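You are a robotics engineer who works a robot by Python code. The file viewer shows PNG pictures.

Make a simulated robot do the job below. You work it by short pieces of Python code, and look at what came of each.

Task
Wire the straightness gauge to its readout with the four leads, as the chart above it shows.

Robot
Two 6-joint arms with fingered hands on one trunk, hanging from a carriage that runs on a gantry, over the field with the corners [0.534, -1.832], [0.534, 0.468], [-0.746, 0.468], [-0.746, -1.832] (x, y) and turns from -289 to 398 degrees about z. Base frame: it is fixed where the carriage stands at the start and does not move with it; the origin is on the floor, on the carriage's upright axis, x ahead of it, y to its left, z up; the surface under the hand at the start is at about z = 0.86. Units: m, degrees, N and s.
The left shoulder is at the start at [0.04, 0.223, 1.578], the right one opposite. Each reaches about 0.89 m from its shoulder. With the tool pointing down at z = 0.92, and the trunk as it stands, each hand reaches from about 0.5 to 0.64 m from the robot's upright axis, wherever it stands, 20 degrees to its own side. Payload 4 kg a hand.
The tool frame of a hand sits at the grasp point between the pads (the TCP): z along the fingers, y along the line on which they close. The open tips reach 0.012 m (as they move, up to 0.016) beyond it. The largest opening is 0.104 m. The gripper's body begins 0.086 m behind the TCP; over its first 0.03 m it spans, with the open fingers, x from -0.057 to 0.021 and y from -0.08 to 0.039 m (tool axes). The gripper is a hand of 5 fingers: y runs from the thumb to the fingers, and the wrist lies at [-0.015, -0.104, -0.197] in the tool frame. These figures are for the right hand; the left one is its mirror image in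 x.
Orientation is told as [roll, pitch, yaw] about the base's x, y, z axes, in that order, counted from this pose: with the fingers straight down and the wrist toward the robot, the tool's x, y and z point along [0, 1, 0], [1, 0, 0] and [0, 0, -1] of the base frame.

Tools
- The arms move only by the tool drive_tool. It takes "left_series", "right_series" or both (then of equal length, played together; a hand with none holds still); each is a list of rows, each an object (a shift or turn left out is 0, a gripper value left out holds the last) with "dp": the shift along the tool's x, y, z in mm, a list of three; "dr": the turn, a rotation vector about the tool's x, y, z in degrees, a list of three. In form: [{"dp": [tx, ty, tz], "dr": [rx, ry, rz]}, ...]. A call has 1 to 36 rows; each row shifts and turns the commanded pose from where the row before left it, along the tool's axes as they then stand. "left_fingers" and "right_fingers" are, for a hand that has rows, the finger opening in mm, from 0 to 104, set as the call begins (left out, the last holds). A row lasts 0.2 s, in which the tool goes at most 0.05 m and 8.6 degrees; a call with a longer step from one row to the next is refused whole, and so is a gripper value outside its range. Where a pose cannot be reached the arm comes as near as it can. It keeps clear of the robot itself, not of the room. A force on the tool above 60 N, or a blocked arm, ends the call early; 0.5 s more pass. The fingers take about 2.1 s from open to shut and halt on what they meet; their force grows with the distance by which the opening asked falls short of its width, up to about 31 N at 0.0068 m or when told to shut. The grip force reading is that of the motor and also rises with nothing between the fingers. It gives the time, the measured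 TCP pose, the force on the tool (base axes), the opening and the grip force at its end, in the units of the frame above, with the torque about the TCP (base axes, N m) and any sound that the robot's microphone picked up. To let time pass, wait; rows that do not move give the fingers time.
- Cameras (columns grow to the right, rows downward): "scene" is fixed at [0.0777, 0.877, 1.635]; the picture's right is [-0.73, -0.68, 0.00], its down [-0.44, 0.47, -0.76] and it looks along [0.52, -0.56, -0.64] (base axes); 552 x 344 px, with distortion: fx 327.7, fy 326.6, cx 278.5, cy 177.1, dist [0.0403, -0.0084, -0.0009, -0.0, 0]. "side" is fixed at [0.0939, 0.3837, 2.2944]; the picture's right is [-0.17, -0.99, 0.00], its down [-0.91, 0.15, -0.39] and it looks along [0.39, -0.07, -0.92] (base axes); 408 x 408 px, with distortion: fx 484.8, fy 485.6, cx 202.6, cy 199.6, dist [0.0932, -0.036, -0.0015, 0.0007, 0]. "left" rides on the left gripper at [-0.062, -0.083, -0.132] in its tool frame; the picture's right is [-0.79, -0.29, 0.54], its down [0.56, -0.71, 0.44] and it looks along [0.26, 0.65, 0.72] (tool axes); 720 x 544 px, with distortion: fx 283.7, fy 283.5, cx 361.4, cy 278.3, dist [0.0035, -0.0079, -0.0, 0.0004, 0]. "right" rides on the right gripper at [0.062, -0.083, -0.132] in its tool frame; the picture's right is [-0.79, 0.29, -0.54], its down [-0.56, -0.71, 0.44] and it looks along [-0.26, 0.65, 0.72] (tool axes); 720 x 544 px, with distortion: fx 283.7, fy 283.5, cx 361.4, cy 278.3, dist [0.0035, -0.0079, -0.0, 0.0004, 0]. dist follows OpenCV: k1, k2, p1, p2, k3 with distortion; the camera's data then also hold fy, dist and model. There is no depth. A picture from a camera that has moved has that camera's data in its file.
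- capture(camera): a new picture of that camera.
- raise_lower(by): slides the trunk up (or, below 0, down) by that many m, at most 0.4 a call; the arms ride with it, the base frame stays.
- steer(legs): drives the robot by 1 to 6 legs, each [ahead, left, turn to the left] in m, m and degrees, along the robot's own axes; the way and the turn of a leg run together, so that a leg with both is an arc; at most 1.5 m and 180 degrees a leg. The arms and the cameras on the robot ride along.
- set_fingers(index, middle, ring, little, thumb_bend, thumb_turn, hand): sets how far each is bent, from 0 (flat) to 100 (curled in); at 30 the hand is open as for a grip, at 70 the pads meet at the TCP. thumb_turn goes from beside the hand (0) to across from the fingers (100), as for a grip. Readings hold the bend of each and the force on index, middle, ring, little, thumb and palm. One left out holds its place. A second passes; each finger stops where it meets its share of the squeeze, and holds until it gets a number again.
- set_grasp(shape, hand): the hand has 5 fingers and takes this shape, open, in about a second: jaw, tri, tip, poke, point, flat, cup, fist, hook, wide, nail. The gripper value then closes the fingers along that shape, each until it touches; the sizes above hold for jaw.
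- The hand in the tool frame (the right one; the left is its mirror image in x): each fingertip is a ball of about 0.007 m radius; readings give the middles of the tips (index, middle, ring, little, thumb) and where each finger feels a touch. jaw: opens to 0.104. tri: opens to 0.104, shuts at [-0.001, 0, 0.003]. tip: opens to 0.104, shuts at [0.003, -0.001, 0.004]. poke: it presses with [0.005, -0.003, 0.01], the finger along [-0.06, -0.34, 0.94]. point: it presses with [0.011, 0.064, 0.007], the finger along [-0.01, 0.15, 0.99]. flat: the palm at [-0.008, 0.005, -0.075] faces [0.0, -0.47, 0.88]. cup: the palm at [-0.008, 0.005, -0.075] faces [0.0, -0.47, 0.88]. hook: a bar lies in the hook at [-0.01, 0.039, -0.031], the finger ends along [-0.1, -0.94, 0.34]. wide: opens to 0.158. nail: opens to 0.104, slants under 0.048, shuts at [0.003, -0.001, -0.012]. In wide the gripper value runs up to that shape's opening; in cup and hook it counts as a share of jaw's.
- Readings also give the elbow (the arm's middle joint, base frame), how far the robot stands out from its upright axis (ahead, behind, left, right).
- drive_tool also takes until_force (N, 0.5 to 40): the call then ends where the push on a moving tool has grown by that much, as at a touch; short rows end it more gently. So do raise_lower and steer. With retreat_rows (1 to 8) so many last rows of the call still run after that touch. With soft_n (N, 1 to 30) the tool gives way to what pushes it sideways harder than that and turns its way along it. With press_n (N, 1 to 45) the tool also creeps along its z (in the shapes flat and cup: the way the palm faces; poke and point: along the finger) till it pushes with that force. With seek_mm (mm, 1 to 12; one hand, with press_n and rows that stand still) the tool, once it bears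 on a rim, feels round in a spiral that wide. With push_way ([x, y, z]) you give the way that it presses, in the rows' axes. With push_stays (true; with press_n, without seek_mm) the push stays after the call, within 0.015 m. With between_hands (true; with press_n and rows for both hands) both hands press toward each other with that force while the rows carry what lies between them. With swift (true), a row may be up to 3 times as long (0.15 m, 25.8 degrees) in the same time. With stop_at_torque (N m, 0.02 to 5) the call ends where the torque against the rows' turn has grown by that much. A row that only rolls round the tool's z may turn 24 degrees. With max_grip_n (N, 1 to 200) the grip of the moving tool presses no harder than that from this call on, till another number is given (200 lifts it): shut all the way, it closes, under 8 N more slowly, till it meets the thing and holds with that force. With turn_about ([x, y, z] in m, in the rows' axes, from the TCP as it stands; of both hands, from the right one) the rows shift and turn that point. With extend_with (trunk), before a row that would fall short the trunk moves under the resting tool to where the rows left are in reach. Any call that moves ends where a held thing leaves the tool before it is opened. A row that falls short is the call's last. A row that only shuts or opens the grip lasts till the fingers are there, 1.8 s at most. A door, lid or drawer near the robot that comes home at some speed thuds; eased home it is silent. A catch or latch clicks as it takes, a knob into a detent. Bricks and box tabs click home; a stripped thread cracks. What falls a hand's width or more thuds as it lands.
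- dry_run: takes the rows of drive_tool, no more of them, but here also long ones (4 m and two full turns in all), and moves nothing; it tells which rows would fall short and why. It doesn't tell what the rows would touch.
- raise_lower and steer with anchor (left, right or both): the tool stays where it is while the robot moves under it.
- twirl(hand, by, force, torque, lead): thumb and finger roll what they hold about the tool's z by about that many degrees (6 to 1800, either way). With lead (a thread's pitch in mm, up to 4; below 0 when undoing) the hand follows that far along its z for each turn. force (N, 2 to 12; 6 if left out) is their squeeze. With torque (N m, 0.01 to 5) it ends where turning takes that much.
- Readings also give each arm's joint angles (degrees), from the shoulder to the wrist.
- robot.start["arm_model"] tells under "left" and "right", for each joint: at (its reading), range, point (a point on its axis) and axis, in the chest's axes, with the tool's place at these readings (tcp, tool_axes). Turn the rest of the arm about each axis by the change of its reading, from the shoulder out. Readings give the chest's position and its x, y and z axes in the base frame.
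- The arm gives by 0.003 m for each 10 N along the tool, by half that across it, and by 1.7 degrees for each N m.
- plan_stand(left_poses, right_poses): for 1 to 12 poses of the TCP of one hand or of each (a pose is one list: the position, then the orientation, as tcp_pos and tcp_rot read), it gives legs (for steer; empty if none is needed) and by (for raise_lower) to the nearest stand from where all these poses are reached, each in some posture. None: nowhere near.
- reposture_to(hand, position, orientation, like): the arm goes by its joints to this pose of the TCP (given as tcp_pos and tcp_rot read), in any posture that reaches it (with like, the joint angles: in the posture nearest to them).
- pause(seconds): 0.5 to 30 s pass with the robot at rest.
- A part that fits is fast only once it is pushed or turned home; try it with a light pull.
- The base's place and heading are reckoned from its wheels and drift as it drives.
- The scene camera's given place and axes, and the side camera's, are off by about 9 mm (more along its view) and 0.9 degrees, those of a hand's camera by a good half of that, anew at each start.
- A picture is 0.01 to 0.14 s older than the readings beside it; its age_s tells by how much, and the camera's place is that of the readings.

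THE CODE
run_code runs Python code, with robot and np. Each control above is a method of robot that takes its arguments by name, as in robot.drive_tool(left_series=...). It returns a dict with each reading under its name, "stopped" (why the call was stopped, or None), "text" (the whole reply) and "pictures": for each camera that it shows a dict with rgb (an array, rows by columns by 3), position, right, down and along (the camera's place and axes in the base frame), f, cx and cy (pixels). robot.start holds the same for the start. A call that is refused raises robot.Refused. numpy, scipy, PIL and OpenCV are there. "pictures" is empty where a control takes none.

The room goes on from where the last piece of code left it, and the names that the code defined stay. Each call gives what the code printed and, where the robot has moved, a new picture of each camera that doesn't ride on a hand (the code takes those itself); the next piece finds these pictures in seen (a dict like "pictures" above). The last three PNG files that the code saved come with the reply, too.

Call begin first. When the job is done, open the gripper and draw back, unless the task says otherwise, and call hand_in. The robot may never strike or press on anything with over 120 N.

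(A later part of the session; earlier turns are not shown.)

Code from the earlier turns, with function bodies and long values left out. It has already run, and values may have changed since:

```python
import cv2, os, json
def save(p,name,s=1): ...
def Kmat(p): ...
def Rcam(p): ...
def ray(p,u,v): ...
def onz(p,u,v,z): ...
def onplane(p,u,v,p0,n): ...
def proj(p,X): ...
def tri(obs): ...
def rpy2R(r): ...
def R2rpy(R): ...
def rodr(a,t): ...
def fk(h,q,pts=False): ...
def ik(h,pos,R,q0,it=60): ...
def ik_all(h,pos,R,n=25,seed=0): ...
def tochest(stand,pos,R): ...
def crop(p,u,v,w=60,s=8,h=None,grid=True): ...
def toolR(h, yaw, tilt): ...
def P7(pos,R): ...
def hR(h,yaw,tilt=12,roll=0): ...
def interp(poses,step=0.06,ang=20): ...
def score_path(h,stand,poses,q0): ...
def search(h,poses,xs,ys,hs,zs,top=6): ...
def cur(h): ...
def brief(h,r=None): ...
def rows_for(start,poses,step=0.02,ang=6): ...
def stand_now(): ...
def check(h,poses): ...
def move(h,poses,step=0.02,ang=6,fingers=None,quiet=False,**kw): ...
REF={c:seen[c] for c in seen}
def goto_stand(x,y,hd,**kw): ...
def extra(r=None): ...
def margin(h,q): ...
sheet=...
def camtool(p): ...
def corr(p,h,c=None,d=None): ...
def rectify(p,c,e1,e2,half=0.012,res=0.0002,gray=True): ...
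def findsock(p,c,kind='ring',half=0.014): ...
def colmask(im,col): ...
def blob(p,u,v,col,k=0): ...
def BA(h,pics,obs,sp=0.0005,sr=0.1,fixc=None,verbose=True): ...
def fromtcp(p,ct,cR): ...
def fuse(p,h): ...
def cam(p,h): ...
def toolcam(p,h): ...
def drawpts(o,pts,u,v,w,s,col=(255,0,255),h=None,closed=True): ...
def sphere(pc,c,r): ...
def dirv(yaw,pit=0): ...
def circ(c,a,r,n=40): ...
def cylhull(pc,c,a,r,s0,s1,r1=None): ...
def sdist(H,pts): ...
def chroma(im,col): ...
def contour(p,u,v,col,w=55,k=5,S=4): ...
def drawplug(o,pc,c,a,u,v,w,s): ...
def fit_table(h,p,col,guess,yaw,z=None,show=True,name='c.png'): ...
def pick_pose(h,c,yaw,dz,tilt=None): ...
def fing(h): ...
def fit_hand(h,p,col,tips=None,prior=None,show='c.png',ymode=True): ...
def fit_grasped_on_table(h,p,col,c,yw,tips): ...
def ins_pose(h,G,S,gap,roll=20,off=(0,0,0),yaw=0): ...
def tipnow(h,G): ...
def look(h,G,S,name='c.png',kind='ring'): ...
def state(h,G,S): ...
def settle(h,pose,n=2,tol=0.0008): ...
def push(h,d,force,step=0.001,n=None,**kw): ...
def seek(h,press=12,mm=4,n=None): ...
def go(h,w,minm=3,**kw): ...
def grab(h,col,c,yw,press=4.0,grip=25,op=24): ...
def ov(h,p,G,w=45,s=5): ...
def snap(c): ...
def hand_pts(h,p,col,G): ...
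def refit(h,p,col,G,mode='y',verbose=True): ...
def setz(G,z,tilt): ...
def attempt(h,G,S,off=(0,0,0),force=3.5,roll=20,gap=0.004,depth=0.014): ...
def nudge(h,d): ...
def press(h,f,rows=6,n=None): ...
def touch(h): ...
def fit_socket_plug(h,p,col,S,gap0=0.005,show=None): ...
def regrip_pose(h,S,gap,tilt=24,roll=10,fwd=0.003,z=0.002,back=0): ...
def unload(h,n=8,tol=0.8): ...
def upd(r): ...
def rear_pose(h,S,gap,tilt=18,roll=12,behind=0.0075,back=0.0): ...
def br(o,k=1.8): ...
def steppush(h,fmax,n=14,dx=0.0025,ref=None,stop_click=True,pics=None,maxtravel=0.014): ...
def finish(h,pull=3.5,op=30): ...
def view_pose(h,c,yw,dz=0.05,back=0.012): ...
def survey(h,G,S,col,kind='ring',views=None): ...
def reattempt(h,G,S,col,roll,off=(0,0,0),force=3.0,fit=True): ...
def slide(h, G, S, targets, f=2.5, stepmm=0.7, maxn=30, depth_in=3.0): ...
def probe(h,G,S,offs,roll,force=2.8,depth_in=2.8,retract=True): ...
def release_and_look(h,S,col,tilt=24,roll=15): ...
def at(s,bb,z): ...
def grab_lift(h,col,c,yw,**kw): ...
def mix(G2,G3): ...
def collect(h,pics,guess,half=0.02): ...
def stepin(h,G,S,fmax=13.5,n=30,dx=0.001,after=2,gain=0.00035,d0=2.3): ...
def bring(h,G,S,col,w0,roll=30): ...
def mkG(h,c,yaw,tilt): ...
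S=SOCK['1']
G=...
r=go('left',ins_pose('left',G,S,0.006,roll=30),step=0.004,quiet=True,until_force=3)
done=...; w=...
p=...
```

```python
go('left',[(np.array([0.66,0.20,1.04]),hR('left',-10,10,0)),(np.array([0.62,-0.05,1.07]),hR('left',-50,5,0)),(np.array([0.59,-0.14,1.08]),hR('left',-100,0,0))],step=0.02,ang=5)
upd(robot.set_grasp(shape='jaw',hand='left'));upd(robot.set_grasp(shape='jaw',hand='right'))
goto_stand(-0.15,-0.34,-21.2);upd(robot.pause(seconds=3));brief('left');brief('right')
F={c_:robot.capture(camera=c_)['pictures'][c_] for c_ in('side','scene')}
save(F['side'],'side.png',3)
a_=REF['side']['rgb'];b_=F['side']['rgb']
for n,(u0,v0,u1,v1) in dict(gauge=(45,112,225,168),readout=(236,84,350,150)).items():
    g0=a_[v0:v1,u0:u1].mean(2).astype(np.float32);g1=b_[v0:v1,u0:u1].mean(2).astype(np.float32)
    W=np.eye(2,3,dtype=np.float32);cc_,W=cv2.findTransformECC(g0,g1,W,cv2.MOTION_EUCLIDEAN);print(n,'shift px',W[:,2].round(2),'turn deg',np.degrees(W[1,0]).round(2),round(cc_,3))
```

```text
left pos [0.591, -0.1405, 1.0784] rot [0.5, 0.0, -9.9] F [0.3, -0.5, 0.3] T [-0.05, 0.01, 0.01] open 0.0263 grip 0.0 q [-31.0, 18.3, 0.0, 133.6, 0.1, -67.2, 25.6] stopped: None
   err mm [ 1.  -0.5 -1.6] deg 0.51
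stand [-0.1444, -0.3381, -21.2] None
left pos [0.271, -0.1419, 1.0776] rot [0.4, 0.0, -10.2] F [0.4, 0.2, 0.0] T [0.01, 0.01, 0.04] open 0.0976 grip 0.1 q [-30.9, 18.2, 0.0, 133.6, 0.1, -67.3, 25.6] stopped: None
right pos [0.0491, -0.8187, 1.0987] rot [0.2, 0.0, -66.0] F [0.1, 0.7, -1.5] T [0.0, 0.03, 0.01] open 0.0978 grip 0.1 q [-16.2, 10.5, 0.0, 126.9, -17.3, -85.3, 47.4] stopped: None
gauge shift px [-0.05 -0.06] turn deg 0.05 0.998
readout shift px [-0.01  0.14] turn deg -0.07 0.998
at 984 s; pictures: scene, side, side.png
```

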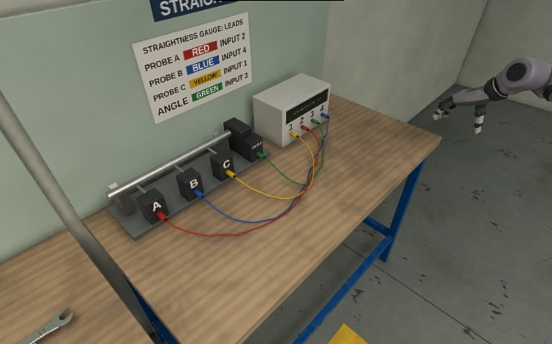

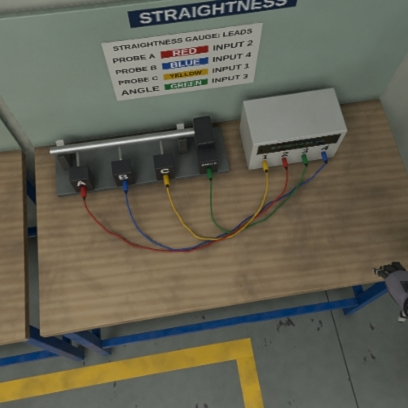

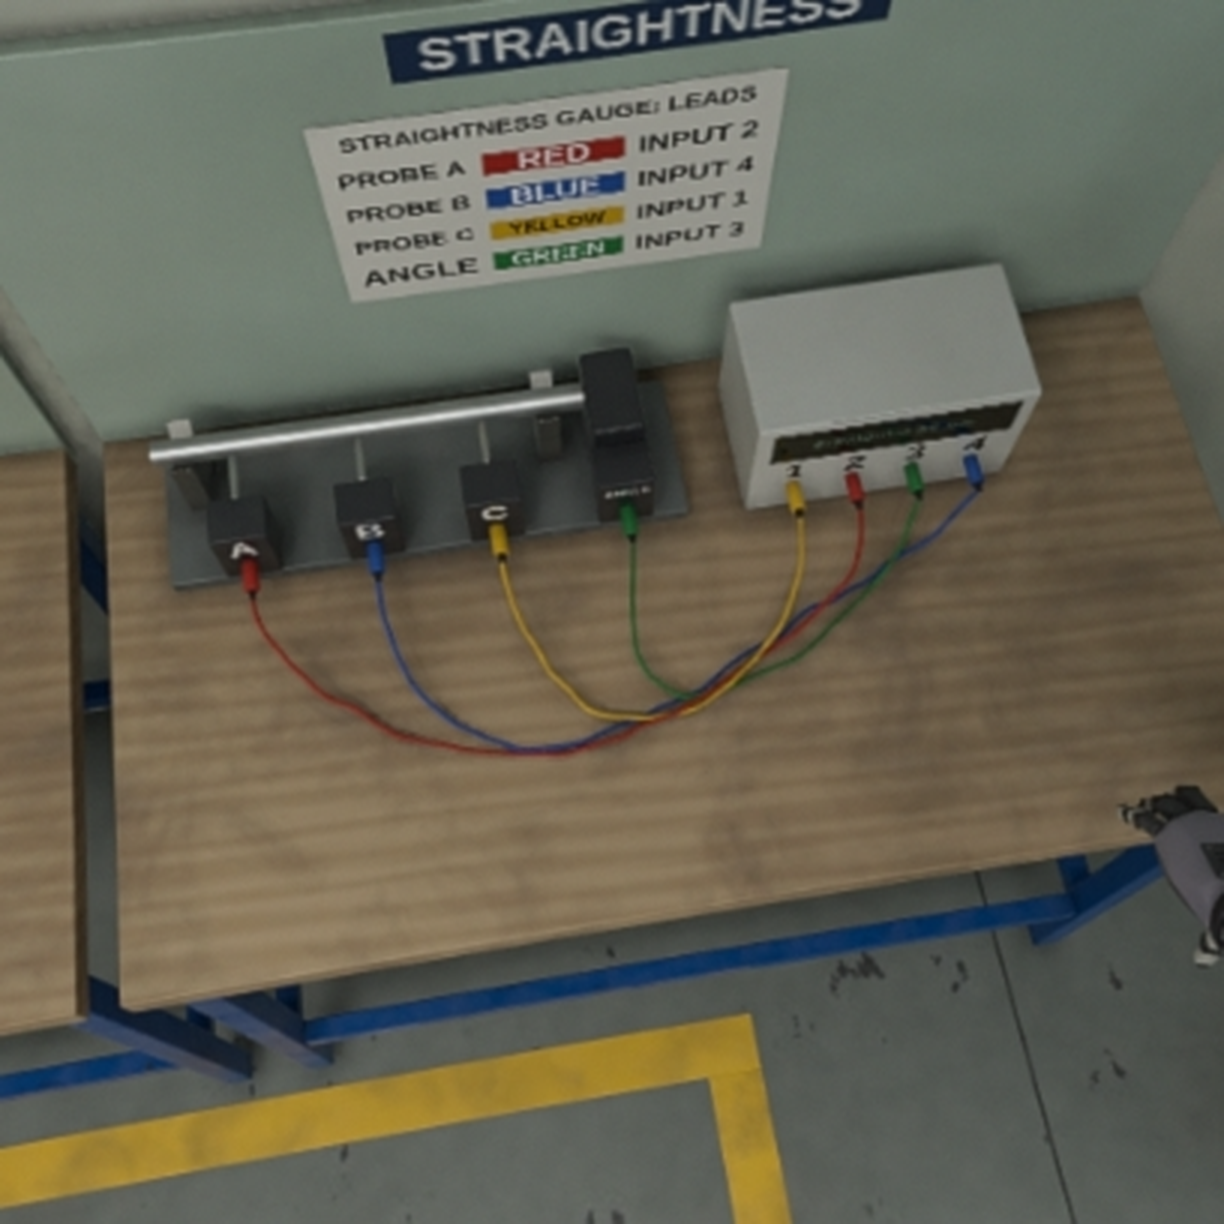

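Request:
hand_in()

```text
Handed in.
```

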